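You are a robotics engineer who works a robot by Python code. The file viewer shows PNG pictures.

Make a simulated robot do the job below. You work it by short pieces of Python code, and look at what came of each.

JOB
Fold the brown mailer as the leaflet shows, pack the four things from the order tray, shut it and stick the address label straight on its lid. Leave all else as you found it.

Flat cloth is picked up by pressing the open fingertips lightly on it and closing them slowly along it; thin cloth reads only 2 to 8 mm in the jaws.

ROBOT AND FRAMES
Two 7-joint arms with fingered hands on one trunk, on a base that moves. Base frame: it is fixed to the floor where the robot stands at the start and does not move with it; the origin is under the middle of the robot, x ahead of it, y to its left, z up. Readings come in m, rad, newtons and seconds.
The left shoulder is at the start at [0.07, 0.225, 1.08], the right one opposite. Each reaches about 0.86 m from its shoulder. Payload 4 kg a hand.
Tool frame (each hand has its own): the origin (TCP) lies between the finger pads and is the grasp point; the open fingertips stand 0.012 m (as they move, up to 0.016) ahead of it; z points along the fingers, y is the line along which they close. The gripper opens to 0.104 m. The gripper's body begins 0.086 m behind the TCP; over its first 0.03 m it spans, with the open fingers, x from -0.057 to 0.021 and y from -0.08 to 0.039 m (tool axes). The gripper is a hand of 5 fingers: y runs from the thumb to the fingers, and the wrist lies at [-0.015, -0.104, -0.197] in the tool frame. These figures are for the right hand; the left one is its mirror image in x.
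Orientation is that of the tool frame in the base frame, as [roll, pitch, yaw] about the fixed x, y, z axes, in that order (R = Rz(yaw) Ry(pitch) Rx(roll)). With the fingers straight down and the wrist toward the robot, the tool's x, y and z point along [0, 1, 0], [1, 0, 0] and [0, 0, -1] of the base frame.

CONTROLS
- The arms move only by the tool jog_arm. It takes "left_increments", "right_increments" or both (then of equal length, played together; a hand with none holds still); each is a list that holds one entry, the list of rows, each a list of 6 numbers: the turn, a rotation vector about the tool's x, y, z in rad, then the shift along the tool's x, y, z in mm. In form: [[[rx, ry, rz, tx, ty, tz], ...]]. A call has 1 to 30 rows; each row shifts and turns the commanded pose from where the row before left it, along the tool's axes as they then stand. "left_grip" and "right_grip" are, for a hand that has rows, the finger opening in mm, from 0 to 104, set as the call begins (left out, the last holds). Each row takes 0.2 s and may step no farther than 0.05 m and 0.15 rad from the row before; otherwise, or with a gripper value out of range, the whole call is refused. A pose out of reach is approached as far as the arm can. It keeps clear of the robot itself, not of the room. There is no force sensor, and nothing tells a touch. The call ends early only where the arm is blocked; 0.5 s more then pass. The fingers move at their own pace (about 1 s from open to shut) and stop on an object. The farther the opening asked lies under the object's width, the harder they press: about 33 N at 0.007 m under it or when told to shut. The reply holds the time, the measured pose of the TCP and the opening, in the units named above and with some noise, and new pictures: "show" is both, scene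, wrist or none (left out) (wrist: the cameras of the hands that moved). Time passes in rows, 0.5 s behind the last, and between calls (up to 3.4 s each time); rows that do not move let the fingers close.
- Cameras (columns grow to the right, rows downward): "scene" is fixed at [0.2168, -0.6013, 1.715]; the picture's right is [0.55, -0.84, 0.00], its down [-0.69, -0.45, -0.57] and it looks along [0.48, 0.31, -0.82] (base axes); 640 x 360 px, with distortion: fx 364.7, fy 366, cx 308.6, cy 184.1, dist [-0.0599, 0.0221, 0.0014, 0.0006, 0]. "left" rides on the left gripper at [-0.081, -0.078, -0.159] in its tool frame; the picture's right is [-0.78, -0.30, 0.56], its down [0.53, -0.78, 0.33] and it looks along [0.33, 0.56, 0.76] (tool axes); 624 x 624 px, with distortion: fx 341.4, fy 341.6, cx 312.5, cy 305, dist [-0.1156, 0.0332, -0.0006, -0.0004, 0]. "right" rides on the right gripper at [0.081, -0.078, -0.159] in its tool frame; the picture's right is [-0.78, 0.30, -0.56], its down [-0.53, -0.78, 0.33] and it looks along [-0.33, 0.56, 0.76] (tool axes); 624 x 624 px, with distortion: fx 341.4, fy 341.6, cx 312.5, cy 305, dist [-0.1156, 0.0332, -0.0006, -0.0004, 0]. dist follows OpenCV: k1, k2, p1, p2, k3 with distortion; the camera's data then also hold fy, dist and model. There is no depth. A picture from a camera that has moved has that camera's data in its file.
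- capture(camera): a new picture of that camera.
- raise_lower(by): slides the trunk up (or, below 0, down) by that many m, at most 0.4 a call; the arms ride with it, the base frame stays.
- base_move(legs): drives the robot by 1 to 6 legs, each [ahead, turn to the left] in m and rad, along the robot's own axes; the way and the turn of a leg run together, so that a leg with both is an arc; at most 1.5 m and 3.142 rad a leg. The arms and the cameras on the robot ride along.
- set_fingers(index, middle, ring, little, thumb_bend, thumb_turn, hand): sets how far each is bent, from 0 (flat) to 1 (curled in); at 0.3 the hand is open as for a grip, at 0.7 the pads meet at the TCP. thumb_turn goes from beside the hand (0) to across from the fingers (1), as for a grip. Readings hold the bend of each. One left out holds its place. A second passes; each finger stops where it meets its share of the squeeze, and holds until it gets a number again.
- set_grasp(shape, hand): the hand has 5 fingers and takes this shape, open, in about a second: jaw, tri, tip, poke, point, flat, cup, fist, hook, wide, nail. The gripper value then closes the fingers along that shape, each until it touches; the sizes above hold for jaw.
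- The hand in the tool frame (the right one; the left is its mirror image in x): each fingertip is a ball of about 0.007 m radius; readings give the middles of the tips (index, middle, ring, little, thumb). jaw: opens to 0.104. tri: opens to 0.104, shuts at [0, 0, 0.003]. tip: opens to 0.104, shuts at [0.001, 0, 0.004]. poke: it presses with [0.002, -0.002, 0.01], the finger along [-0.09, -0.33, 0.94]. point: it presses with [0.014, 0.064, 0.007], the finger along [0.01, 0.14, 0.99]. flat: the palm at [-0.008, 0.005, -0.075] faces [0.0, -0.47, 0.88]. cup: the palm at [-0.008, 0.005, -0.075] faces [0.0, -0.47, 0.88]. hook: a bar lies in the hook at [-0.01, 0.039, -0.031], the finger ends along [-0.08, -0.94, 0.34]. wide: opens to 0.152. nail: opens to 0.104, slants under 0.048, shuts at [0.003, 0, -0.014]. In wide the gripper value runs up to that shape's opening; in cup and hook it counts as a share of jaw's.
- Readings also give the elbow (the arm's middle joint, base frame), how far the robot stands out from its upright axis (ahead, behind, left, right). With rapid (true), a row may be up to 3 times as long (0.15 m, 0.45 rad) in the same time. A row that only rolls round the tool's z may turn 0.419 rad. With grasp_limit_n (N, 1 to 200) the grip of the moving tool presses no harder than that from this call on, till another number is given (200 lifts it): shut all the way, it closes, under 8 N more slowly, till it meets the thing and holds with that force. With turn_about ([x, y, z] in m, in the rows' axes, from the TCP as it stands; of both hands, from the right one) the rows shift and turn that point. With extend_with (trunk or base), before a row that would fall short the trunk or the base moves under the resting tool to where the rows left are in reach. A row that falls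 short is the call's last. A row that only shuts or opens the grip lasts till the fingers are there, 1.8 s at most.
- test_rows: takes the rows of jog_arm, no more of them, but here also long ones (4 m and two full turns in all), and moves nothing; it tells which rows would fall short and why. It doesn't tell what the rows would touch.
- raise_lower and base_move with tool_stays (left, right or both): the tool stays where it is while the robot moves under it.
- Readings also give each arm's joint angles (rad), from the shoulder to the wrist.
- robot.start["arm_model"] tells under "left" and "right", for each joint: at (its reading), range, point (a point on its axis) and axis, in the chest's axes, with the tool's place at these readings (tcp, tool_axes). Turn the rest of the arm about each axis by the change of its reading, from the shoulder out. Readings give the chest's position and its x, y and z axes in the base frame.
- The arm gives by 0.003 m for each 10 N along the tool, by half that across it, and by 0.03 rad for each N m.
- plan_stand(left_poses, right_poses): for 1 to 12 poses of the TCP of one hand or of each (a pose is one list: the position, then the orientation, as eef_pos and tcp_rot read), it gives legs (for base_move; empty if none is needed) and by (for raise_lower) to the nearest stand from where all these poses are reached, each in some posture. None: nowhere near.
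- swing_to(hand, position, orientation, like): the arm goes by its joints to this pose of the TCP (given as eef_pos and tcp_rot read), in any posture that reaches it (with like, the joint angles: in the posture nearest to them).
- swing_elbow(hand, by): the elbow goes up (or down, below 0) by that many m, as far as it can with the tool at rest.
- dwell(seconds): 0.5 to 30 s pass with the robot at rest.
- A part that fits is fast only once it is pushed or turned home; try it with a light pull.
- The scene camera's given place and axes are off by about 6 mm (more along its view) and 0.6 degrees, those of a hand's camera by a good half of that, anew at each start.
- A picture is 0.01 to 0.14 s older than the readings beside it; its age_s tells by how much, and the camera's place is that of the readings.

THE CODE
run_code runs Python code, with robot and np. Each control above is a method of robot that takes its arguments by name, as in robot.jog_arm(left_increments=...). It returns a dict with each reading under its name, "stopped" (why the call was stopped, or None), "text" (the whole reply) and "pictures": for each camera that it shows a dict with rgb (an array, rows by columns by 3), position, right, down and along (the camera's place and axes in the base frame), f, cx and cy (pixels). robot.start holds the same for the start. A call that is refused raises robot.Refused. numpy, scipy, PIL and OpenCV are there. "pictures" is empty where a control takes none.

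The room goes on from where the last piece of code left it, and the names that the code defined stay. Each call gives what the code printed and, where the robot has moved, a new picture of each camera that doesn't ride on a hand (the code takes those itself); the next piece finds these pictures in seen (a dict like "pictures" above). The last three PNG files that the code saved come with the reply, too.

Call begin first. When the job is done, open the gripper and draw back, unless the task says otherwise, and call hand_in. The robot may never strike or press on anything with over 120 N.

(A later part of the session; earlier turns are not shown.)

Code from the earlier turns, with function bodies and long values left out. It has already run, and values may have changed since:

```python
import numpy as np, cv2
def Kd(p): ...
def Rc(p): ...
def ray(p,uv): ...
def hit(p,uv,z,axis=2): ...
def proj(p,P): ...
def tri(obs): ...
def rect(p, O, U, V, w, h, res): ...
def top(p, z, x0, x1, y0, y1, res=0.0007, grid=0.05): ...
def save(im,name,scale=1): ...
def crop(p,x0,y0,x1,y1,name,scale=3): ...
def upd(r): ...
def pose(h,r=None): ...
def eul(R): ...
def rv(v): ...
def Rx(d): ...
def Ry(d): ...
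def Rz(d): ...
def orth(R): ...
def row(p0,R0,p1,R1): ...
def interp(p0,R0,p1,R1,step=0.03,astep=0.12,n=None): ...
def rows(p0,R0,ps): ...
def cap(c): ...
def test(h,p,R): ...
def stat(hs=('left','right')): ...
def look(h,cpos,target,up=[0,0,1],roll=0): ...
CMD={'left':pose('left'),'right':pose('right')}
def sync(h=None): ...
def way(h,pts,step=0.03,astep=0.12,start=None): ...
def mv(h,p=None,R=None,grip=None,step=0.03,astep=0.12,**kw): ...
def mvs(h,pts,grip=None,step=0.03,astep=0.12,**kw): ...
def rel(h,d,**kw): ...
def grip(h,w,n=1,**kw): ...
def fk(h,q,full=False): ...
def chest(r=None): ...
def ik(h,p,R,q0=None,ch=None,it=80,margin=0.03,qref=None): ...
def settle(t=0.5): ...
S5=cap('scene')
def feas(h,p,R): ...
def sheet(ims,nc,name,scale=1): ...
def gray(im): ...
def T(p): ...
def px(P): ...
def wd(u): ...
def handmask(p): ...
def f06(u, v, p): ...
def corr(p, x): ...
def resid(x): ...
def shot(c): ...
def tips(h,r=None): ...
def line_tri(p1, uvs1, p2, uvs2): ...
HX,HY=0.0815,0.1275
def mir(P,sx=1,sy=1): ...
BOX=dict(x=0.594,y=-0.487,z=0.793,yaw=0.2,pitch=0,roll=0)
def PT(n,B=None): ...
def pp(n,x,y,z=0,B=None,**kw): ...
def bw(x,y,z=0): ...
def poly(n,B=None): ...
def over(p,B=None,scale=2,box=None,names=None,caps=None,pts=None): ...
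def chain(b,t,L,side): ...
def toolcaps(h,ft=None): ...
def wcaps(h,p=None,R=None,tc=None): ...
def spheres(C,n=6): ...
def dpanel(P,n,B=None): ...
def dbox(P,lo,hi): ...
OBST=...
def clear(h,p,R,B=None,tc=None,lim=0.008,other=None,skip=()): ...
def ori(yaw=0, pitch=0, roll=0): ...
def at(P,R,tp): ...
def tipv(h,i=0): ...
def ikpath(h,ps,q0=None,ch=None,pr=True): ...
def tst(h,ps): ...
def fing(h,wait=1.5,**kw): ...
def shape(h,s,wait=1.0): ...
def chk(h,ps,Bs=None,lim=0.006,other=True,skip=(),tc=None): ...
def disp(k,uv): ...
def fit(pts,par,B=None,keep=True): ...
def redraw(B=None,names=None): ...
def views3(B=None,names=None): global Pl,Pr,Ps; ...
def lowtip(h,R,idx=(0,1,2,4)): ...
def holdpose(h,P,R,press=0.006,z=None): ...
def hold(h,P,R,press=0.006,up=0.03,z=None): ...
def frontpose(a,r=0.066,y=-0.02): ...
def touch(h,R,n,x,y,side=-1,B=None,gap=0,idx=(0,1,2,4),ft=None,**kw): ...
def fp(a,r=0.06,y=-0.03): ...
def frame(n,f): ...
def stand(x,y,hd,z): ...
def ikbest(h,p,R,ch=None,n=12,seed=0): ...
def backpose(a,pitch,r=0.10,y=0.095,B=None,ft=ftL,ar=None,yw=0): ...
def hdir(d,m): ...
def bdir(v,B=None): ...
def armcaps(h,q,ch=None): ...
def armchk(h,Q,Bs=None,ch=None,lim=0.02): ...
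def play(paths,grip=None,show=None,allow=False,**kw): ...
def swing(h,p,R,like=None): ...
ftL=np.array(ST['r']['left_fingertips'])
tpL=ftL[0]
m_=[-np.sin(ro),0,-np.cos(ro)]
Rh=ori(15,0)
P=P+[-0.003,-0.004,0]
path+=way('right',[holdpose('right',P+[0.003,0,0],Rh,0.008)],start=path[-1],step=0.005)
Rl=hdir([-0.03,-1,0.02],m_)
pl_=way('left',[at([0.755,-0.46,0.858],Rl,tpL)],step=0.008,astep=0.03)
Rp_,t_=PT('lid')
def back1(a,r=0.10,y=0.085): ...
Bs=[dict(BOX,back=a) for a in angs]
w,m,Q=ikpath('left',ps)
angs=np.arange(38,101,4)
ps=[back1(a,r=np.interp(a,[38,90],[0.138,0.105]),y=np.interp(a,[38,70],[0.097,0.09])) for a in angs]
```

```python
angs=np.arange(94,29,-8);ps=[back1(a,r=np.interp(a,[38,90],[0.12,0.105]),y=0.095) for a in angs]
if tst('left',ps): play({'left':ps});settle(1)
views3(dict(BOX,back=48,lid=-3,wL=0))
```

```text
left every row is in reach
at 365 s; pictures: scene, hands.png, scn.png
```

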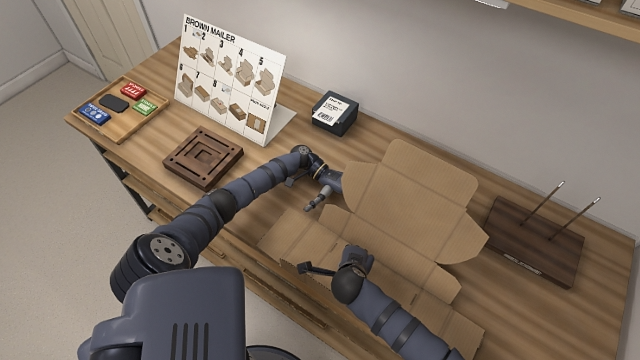

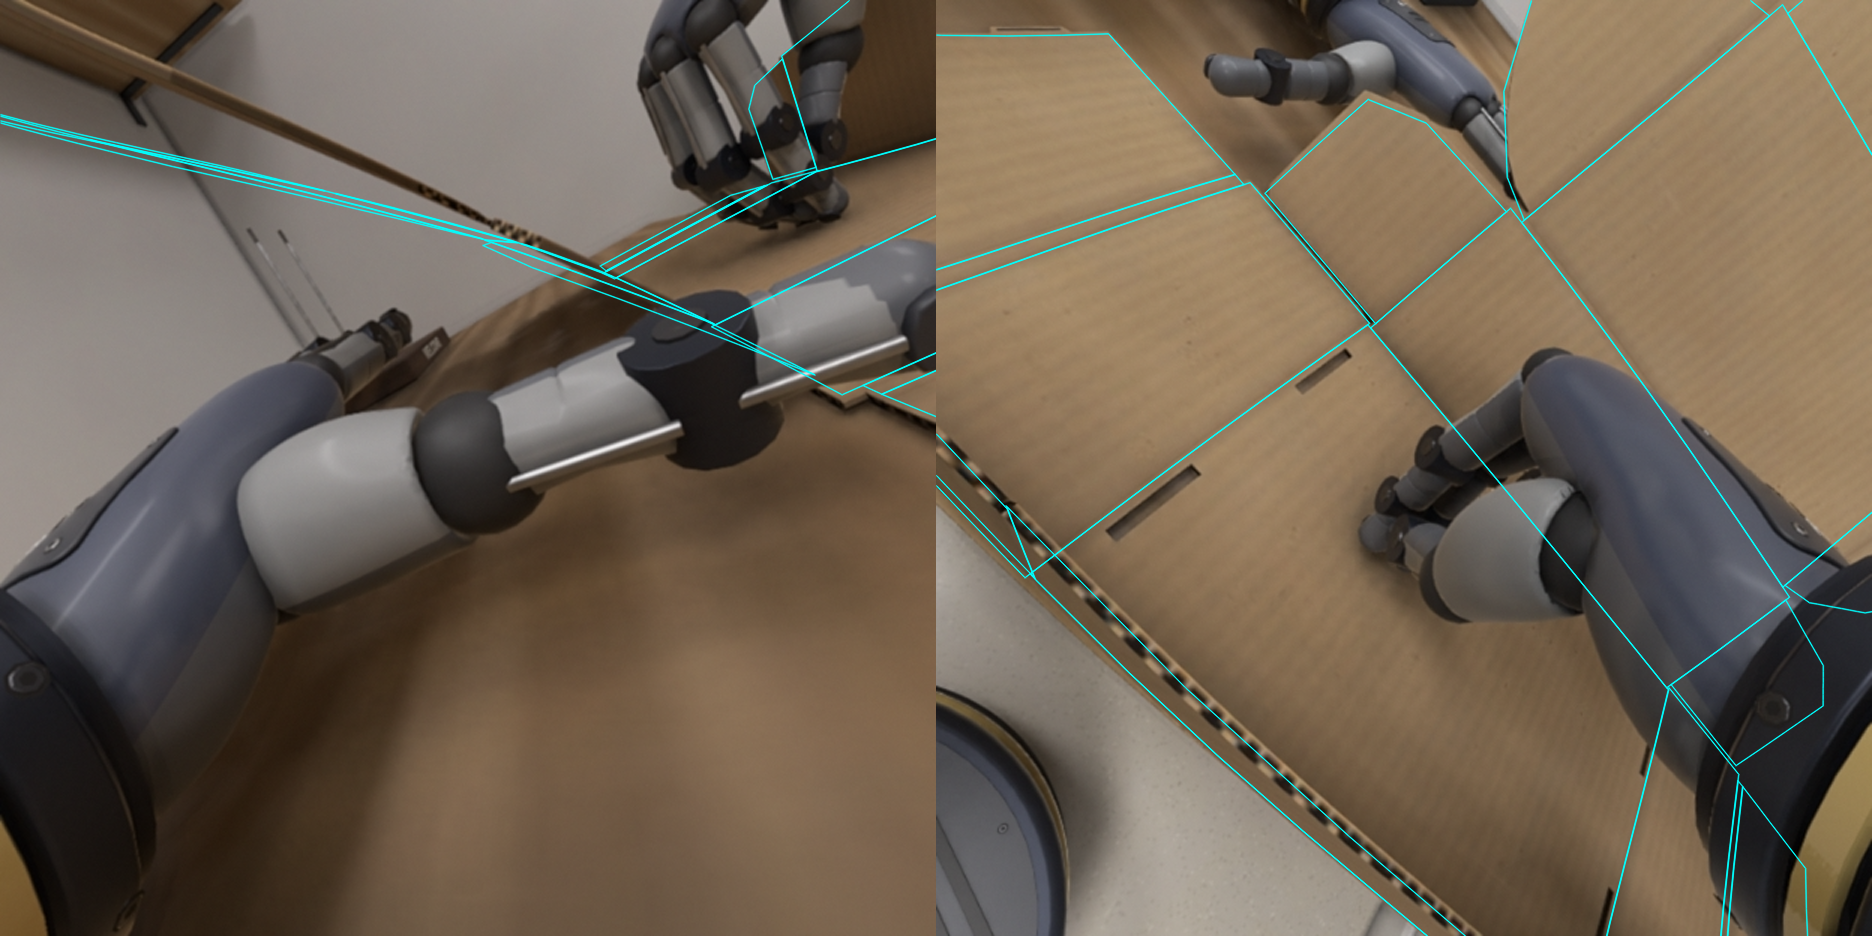

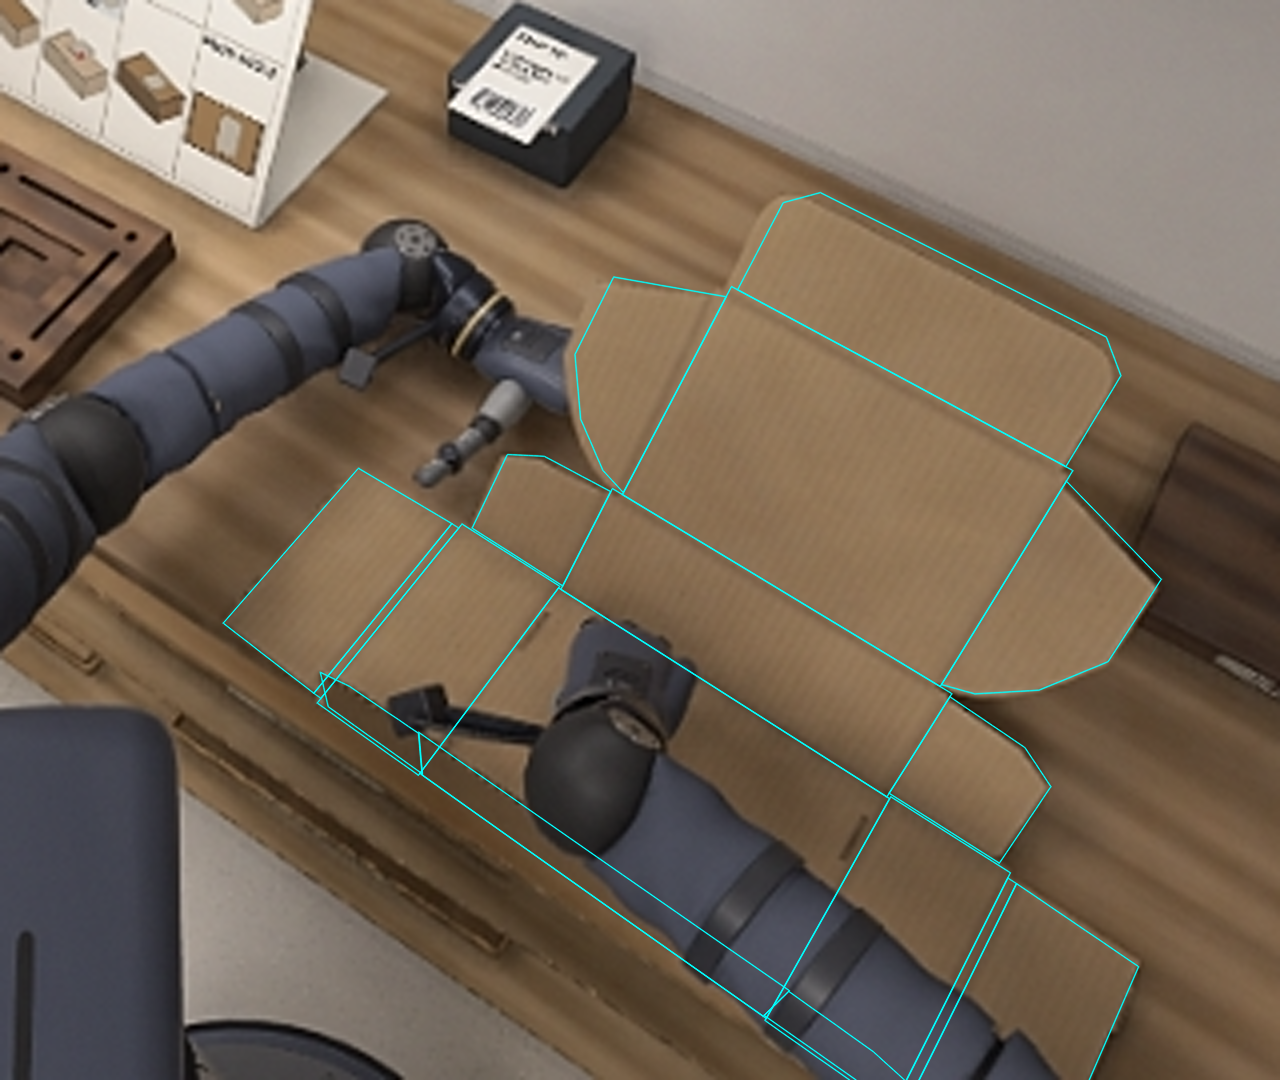

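```python
BOX.update(back=51,lid=0,wL=0)
rel('right',[0,0,0.005],step=0.003)
d=np.array([0.034,0.045,0])
pl_=way('left',[CMD['left'][0]+d*[0.3,1,1]+[0,0,0.004]],step=0.006);pr_=way('right',[CMD['right'][0]+d],step=0.006)
if tst('left',pl_) and tst('right',pr_): play({'left':pl_,'right':pr_});settle()
BOX['x']+=d[0];BOX['y']+=d[1]
views3()
```

```text
right at [ 0.5581 -0.4961  0.8041] err mm [2.6 0.  2.3] deg [-0.2 -0.3  0.2] w 0.0
left every row is in reach
right every row is in reach
at 369 s; pictures: scene, hands.png, scn.png
```

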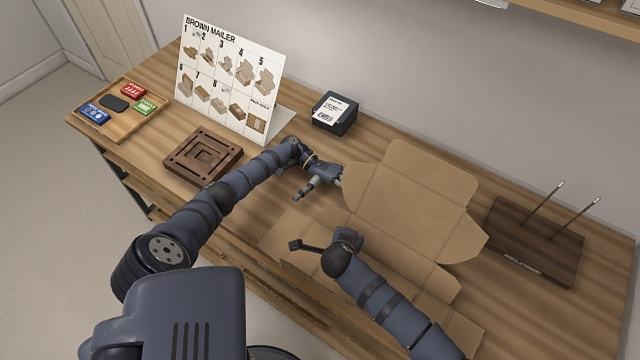

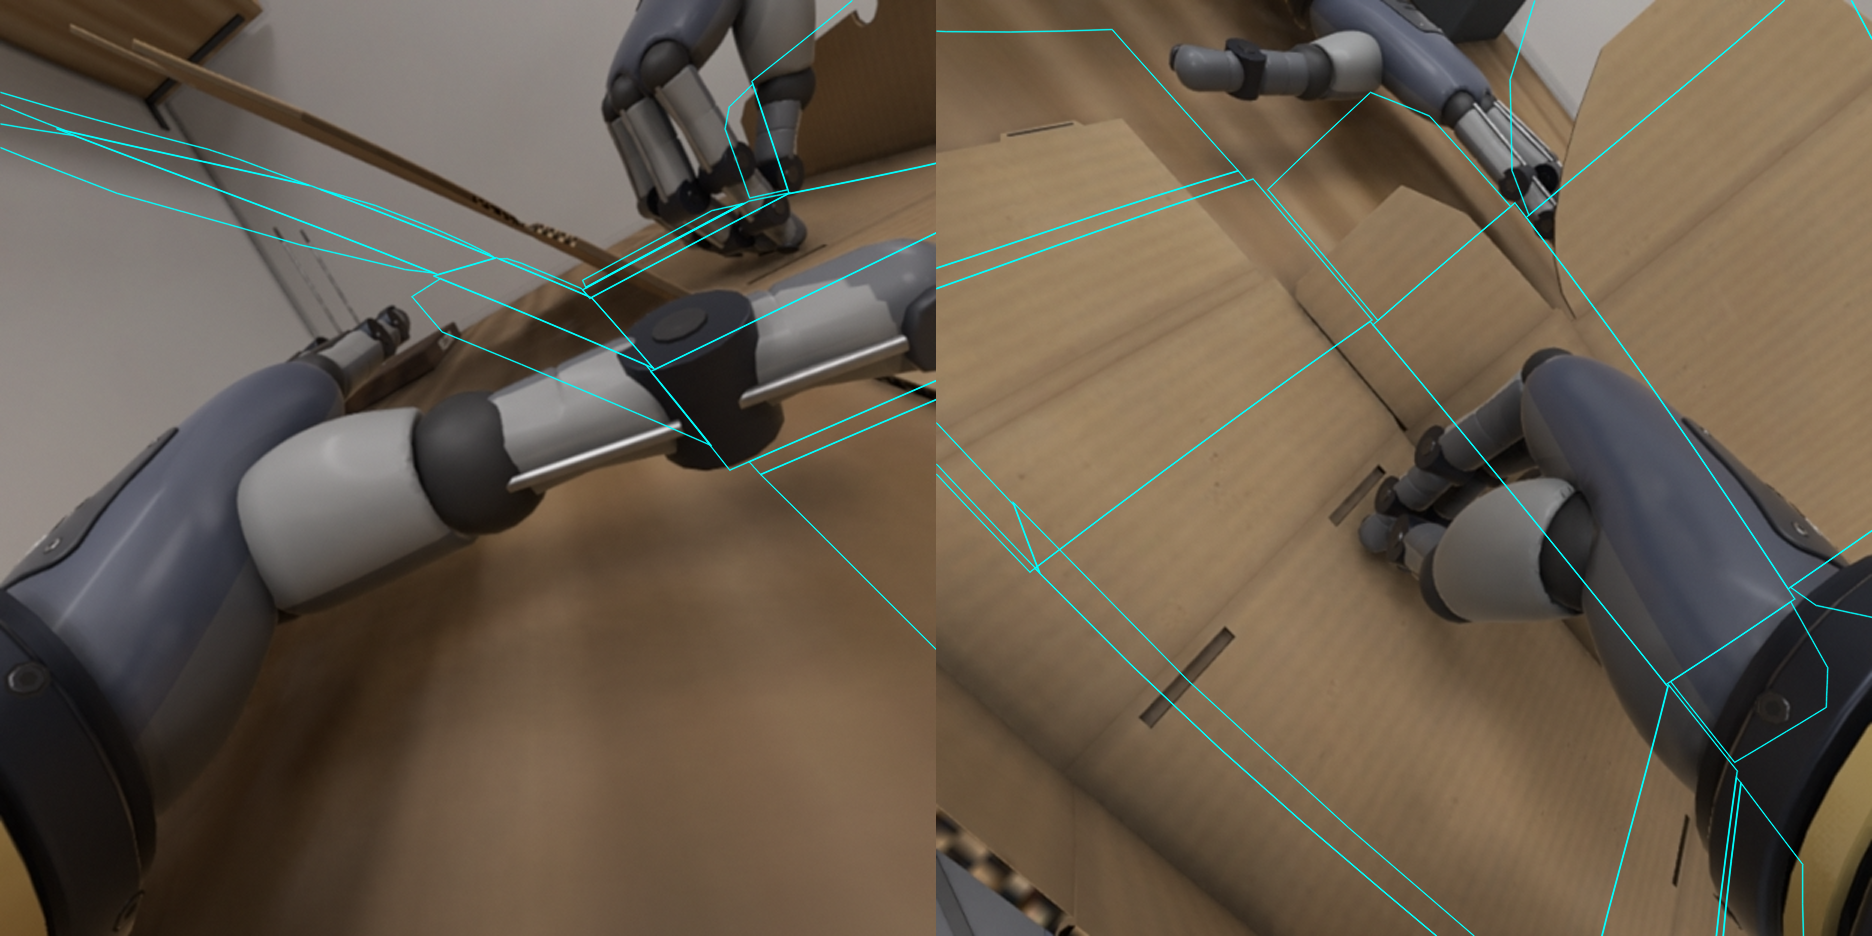

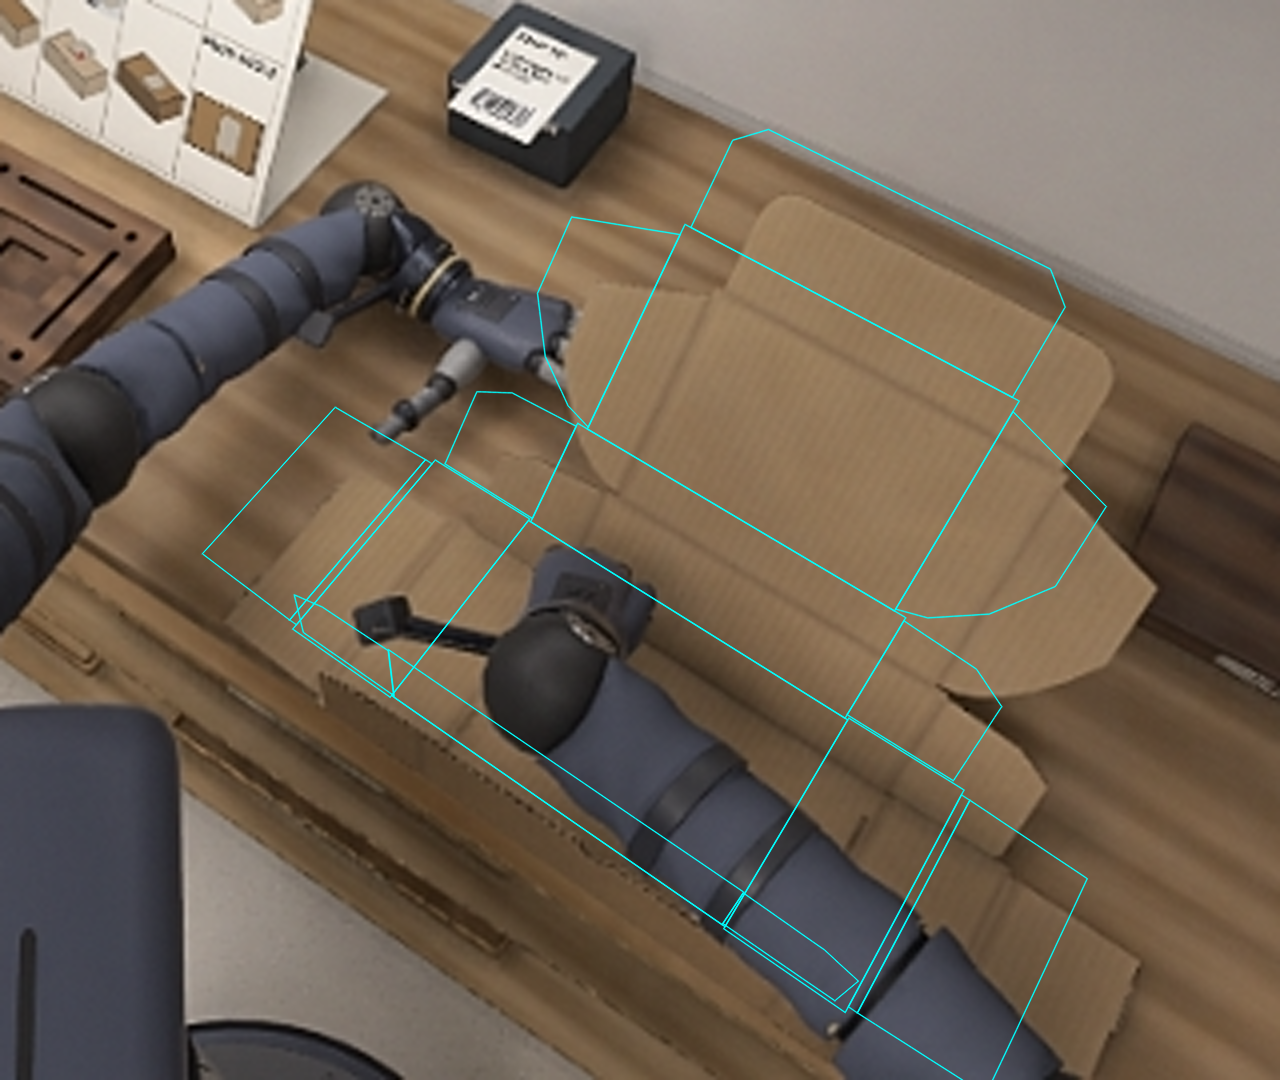

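```python
BOX['x']-=d[0];BOX['y']-=d[1]
rel('right',[-0.01,-0.01,0.03],step=0.01)
Rh=ori(50,10);P=bw(0.005,-0.235);ph=holdpose('right',P,Rh,0)
path=way('right',[[0.57,-0.50,0.90],([0.54,-0.70,0.91],ori(30,5)),(ph+[0,0,0.04],Rh),ph])
chk('right',path);tst('right',path);w,m,Q=ikpath('right',path);armchk('right',Q,dict(BOX,back=143))
print(clear('right',ph,Rh,dict(BOX,back=143,lid=5),lim=0.02))
r=fing('left',index=0.12,middle=0.14,ring=0.1,little=0.0,wait=1.5);ftL2=np.array(r['left_fingertips']);print(ftL2)
def back2(a,r=0.088,y=0.07):
    b=dict(BOX,back=a,lid=0);ar=np.interp(a,[45,90,140],[125,95,140])
    Rp,t=PT('back',dict(b,back=ar));R=frame(-Rp[:,2],-Rp[:,1])@ori(np.interp(a,[45,90,140],[0,0,0]),np.interp(a,[45,90],[40,36]))
    return touch('left',R,'back',HX+r,y,B=b,idx=(0,1,2),ft=ftL2)
angs=np.arange(45,146,5);ps=[back2(a,r=np.interp(a,[45,90],[0.115,0.088])) for a in angs];Bs=[dict(BOX,back=max(a,51)) for a in angs]
pre=way('left',[ps[0]],step=0.015);chk('left',pre)
for (p,R),B in list(zip(ps,Bs))[::2]: print(B['back'],clear('left',p,R,B))
tst('left',pre+ps);w,m,Q=ikpath('left',pre+ps)
```

```text
right near: {'bR': ('f02', 6, 15), 'iR': ('f02', 0, 15), 'table': ('f02', 2, 15)}
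right every row is in reach
right ik worst 0.0001 margin 0.39 q end [ 1.17  1.03 -1.47  1.73  1.91 -0.69 -0.83] elbow [ 0.18 -0.99  1.05]
right arm near: {}
{'eBR': ('f10', 11), 'sR': ('f02', 11), 'bR': ('f02', 6), 'iR': ('f02', 0), 'table': ('f02', 2)}
[[-0.0097  0.0834 -0.0108]
 [ 0.0108  0.0864 -0.0043]
 [ 0.0308  0.0855 -0.0133]
 [ 0.0541  0.0759 -0.0357]
 [-0.1072 -0.0461 -0.0903]]
left near: {}
51 {'wL': ('palm', 8)}
55 {'lid': ('f02', 0), 'wL': ('palm', -1)}
65 {'lid': ('f02', 0), 'wL': ('palm', 5)}
75 {'lid': ('f02', 0)}
85 {'back': ('f12', 4), 'lid': ('f02', 0)}
95 {'back': ('f12', 1), 'lid': ('f12', 0)}
105 {'back': ('f12', 1), 'lid': ('f12', 0)}
115 {'back': ('f12', 1), 'lid': ('f12', 0)}
125 {'back': ('f12', 1), 'lid': ('f12', 0)}
135 {'back': ('f12', 1), 'lid': ('f12', 0)}
145 {'back': ('f12', 2), 'lid': ('f12', 0)}
left every row is in reach
left ik worst 0.0001 margin 0.03 q end [ 0.1   0.93 -0.4   1.8  -0.89  1.05  2.32] elbow [ 0.38 -0.02  0.92]
at 373 s; pictures: scene
```

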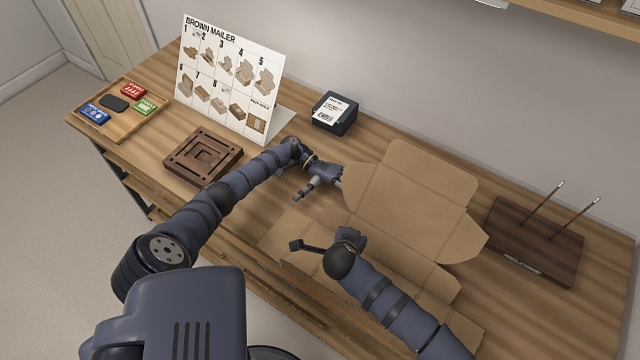

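```python
play({'right':path[:-2]});hold('right',P,Rh,0.009,up=0.02)
play({'left':pre+ps[:16]});settle()
print(tips('left'),tips('right')[:,2])
views3(dict(BOX,back=angs[15]-5,lid=3))
```

```text
right at [ 0.5419 -0.7857  0.8034] err mm [-0.9  1.   9.7] deg [-0.  -0.5  0.1] w 0.0
hold tips z [0.8016 0.8021 0.8038 0.8162 0.8057]
[[ 0.5999 -0.4832  0.9013]
 [ 0.6029 -0.489   0.8665]
 [ 0.6151 -0.4829  0.8589]
 [ 0.638  -0.4624  0.8464]
 [ 0.5353 -0.3271  0.969 ]] [0.8011 0.8017 0.8034 0.8158 0.8052]
at 384 s; pictures: scene, hands.png, scn.png
```

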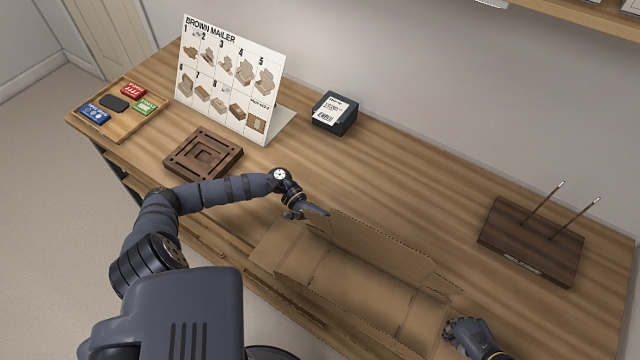

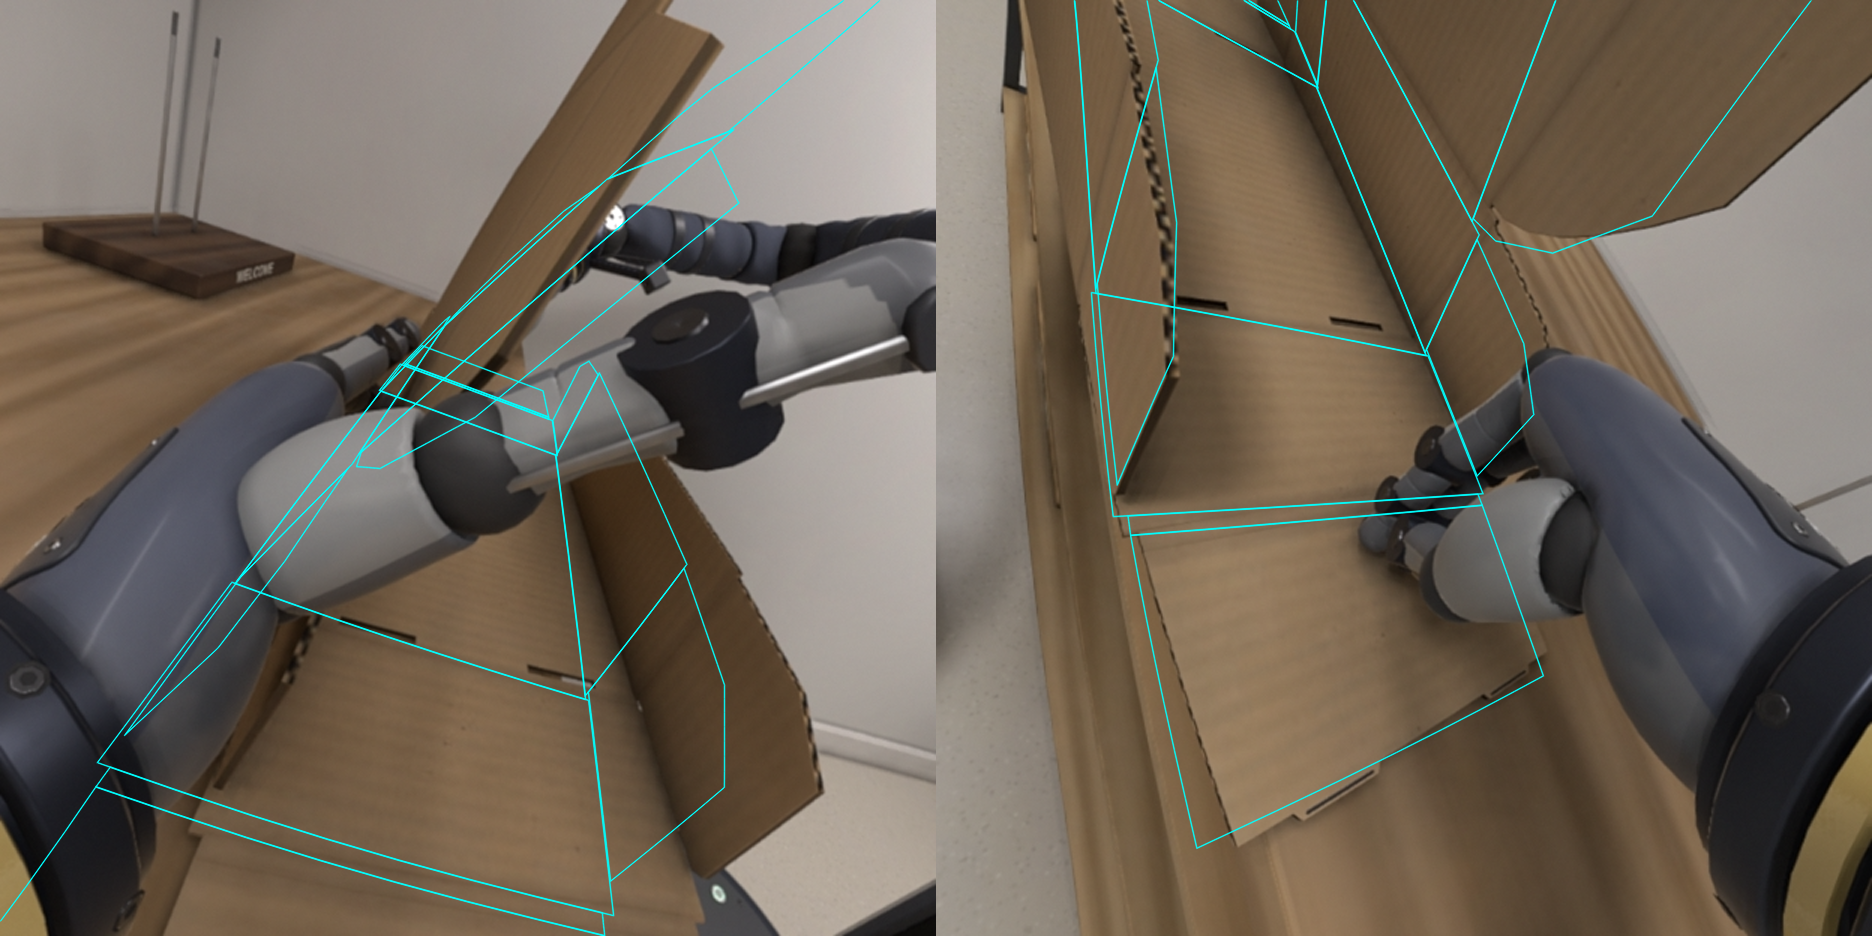

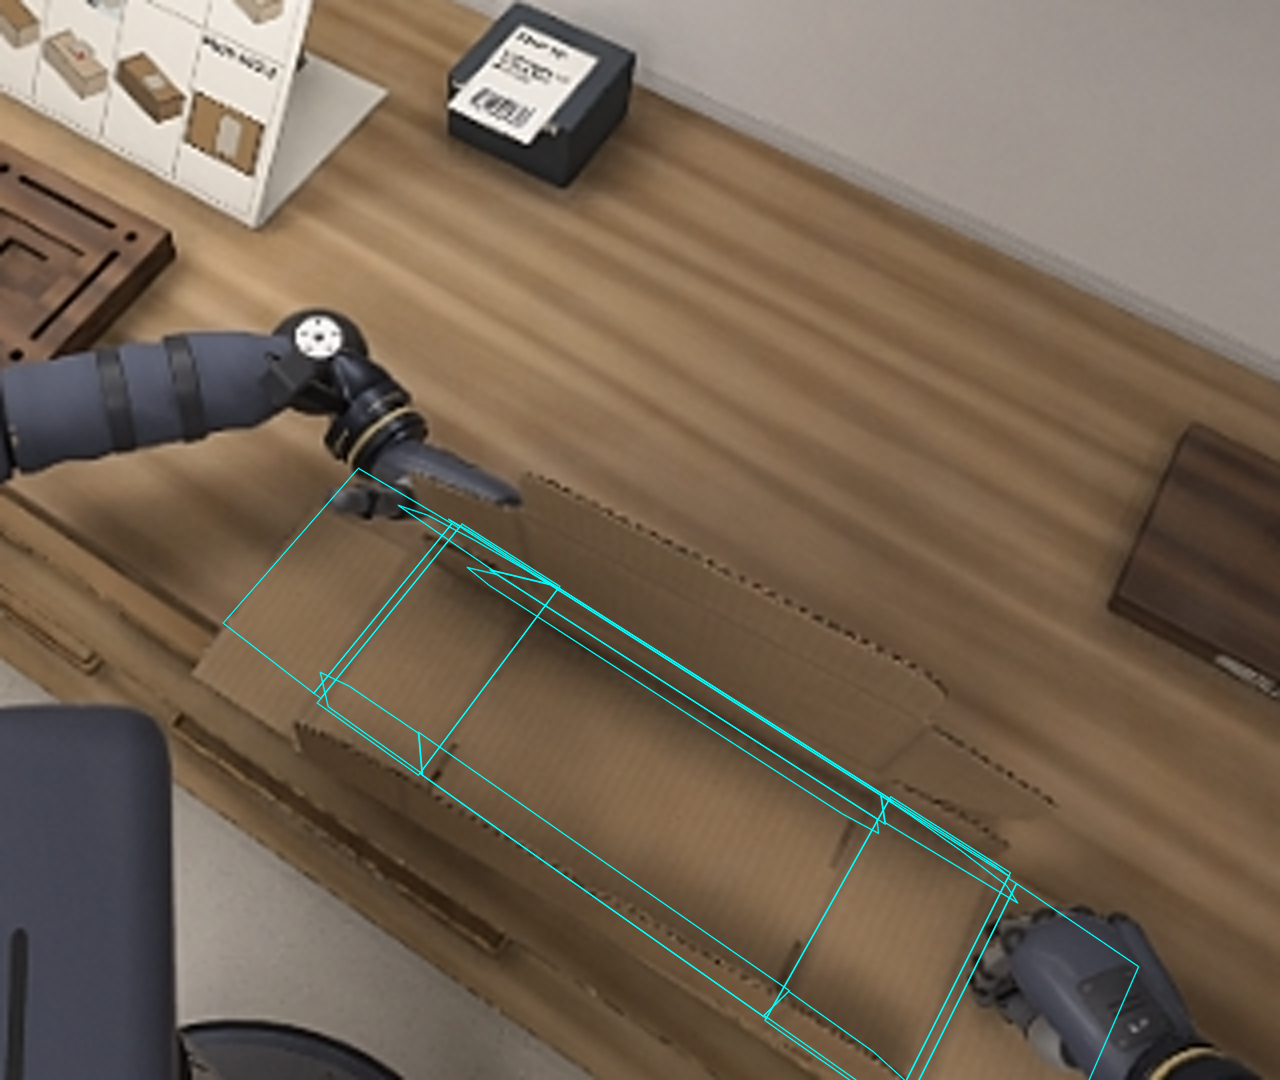

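```python
ps=[back2(a,r=np.interp(a,[45,90],[0.115,0.088])) for a in np.arange(112,39,-8)]
play({'left':ps});settle()
views3(dict(BOX,back=55,yaw=2,x=0.53))
```

```text
at 388 s; pictures: scene, hands.png, scn.png
```

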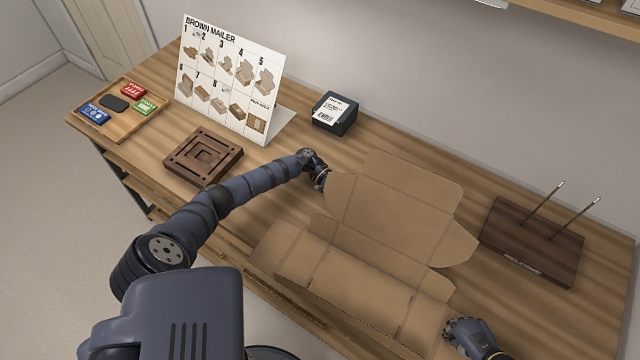

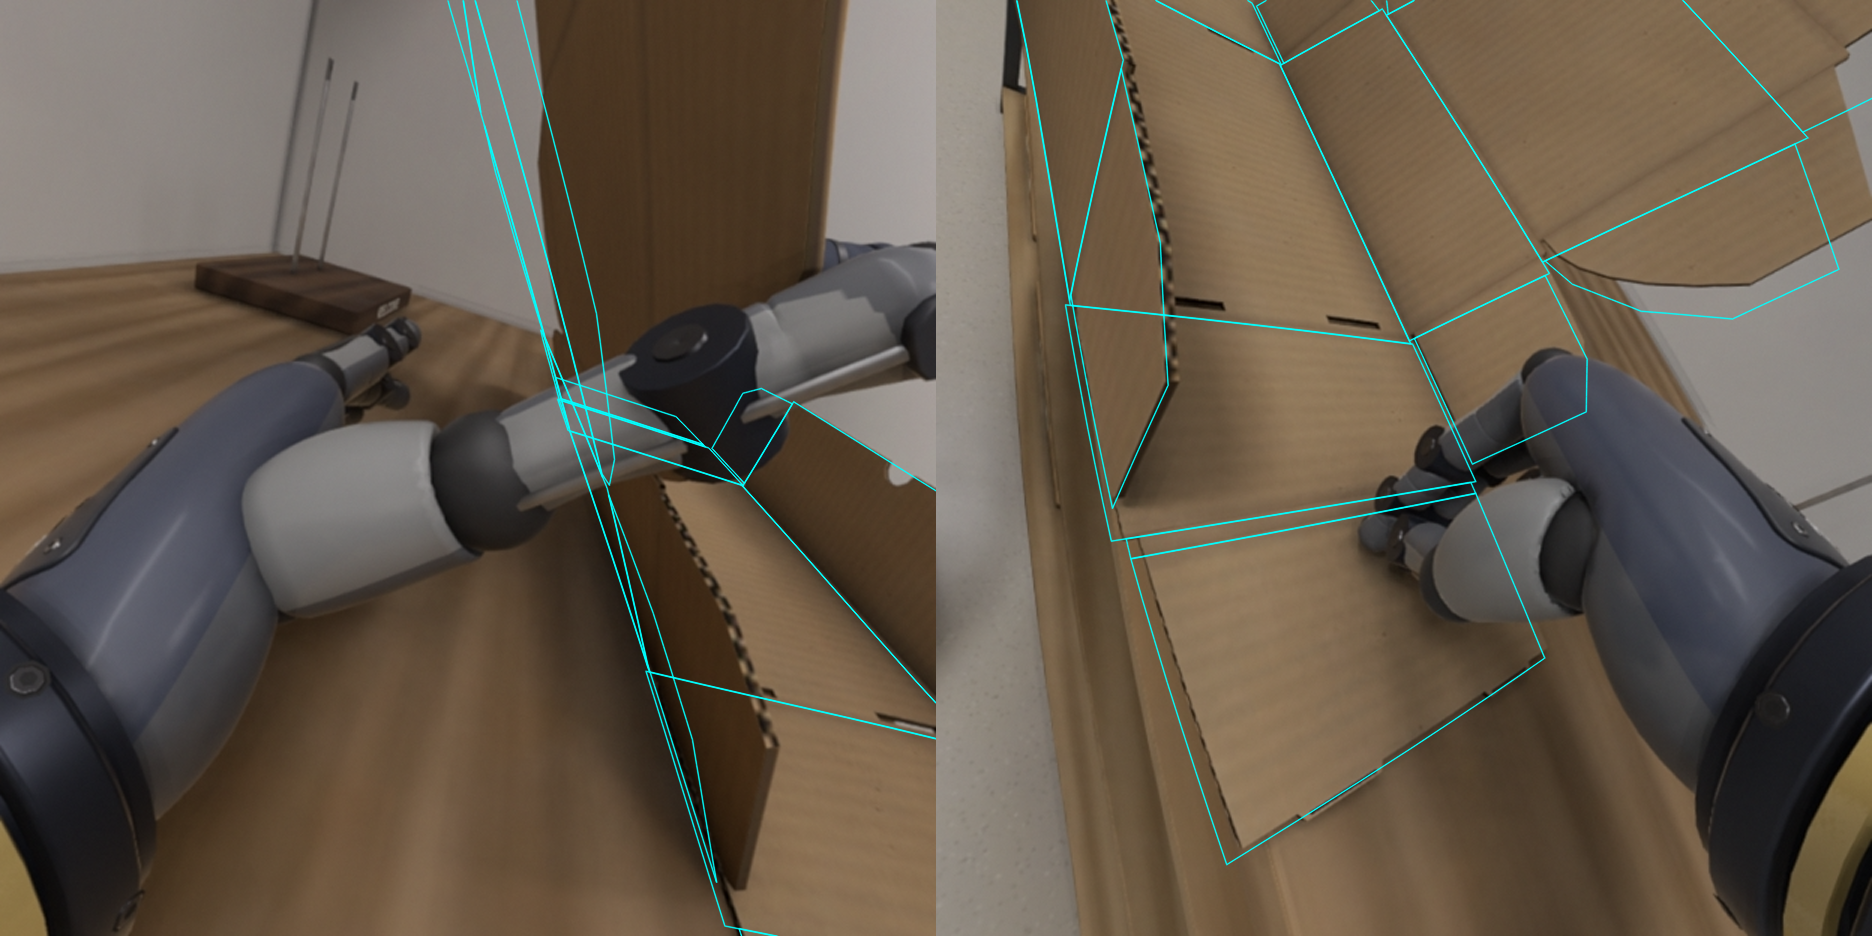

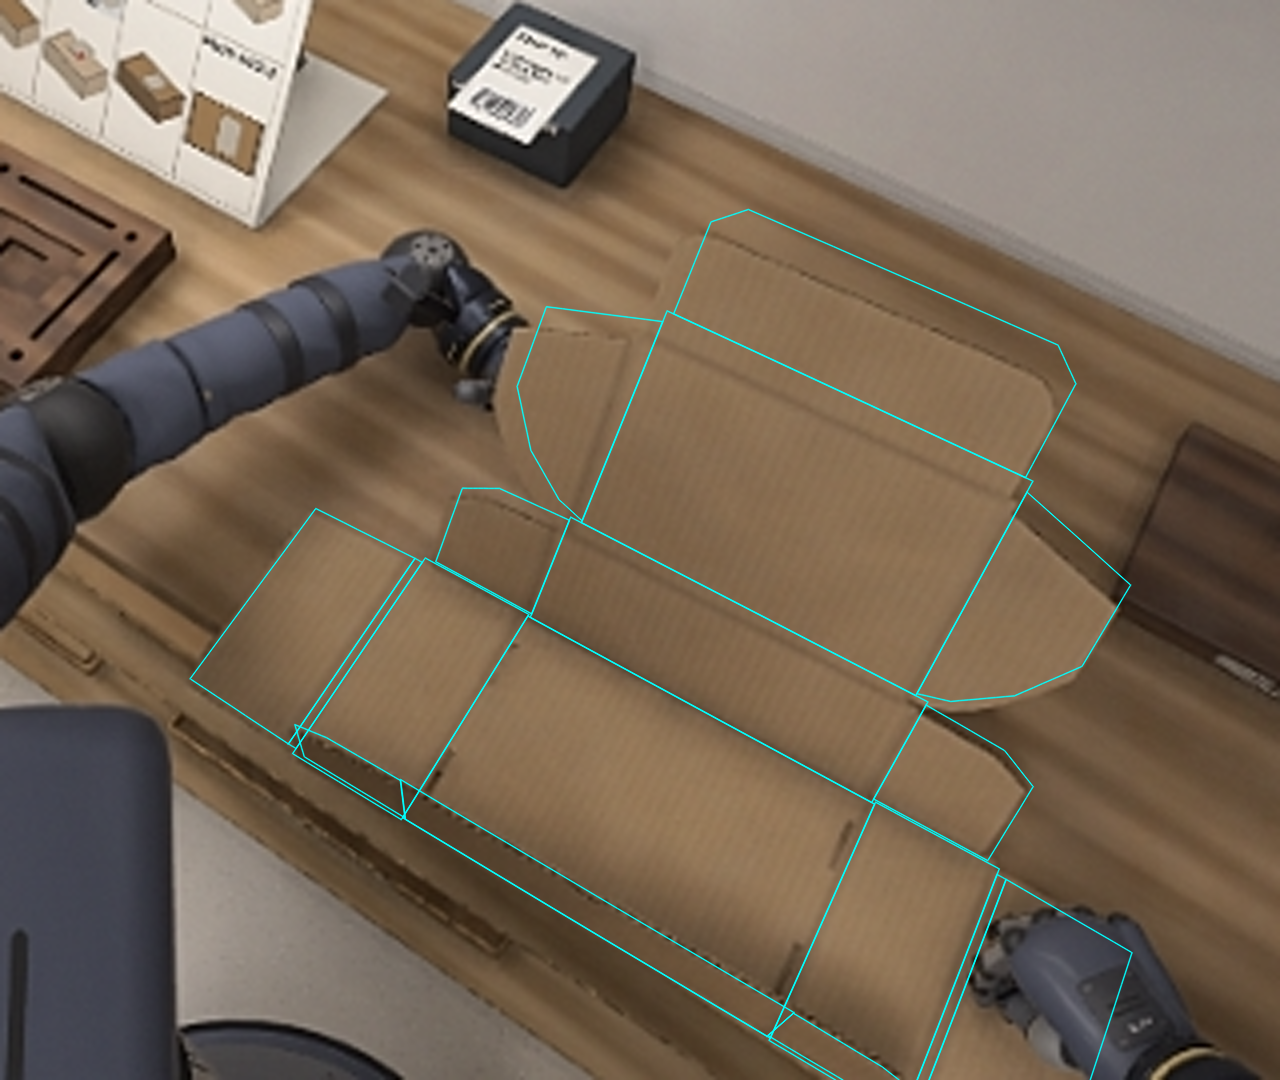

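```python
BOX.update(x=0.53,y=-0.551,yaw=2,back=60,front=89)
fit([('h',(1200,304),'floor',(-.043,-.122)),('h',(1353,323),'floor',(.043,-.122)),('s',(842,844),'floor',(.043,-.122)),('s',(790,968),'floor',(-.043,-.122)),('s',(441,769),'floor',(-.043,.122)),
     ('h',(1239,846),'iR',(-.076,-.299)),('s',(192,674),'iL',(-.076,.299)),('h',(1543,240),'lid',(.166,-.1175)),('h',(1848,50),'lid',(.3225,-.1175)),('s',(1118,606),'wR',(.291,-.191)),('s',(514,328),'wL',(.291,.191)),('h',(1176,379),'eFR',(-.146,-.2025))],['x','y','yaw','back','lid','front'])
path=way('left',[CMD['left'][0]+[0.008,0.03,0.0],CMD['left'][0]+[0.0,0.13,0.02]],step=0.02)
chk('left',path,lim=0.012);w,m,Q=ikpath('left',path);armchk('left',Q)
if tst('left',path): play({'left':path})
rel('right',[0,0,0.03],step=0.01)
Rp=Rz(BOX['yaw'])@ori(0,0);pf=pp('front',-HX-0.05,0.018)
path=way('right',[([0.54,-0.75,0.92],ori(40,8)),([0.50,-0.60,0.92],ori(10,5)),(pf+[0,0,0.065],Rp)])
chk('right',path);tst('right',path+way('right',[pf],start=path[-1]))
```

```text
{'x': 0.5317, 'y': -0.5491, 'yaw': 2.6, 'back': 65.8, 'lid': 0.9, 'front': 86.7} res [9.9 1.1 0.4 0.9 0.6 1.5 1.7 0.6 1.7 1.3 1.  0.6]
left near: {'lf1': ('wrist', 7, 7), 'lf2': ('wrist', 9, 7)}
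left ik worst 0.0 margin 0.35 q end [ 0.63  0.83 -0.54  0.87 -0.74  1.66  2.33] elbow [ 0.47 -0.08  0.95]
left arm near: {'lf1': ('fore', 4, 7), 'lf2': ('fore', 6, 7), 'lf3': ('fore', 19, 7)}
left every row is in reach
right near: {}
right every row is in reach
at 391 s; pictures: scene
```

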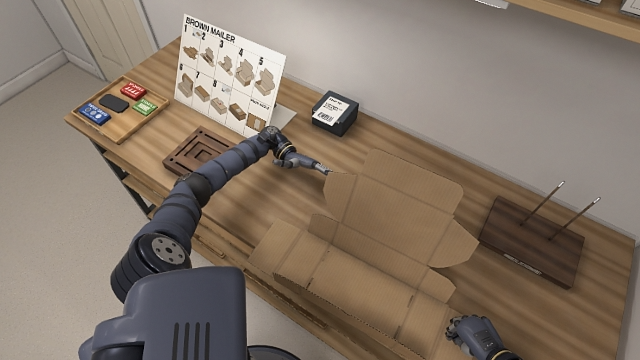

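```python
FIX=[k for k in OBST if k!='table']
def safe(h,ps,Bs=None,arm=True,lim=0.012,skip=()):
    w=chk(h,ps,Bs,lim=lim,skip=skip)
    bad=[k for k in w if k in FIX]
    if arm:
        e,m,Q=ikpath(h,ps,pr=False)
        for i,q in enumerate(Q):
            P,r,nm=spheres(armcaps(h,q),10)
            for n in OBST:
                if (dbox(P,*OBST[n])-r).min()<lim and n not in bad: bad.append(n);print('arm near',n,i)
    ok=tst(h,ps)
    if bad or not ok: raise RuntimeError('not safe %s'%bad)
    return w
def go(h,ps,Bs=None,grip=None,skip=(),**kw):
    safe(h,ps,Bs,skip=skip);return play({h:ps},grip=None if grip is None else {h:grip},**kw)
pathl=way('left',[CMD['left'][0]+[-0.04,0.02,0.015],CMD['left'][0]+[-0.12,0.08,0.04]],step=0.02)
chk('left',pathl);tst('left',pathl) and play({'left':pathl})
play({'right':path},grip={'right':44})
go('right',way('right',[pf],step=0.015))
r=grip('right',0,n=3,grasp_limit_n=20);r=settle(1);print(r['right_fingertips'])
views3()
d=cv2.absdiff(cv2.GaussianBlur(Ps['rgb'],(0,0),1),cv2.GaussianBlur(S5['rgb'],(0,0),1));save(np.clip(d.astype(int)*4,0,255).astype(np.uint8),'a',2)
```

```text
left near: {}
left every row is in reach
left at [ 0.5678 -0.2224  0.8774] err mm [ 1.4 -3.3 -1. ] deg [-0.1  0.2  0.3] w 0.1673
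right near: {}
right every row is in reach
[[0.0065, 0.0024, 0.0042], [-0.0112, 0.0035, 0.0016], [-0.0278, 0.0024, -0.0002], [-0.042, 0.0006, -0.0131], [0.0018, -0.01, 0.0027]]
at 401 s; pictures: scene, hands.png, scn.png, a.png
```

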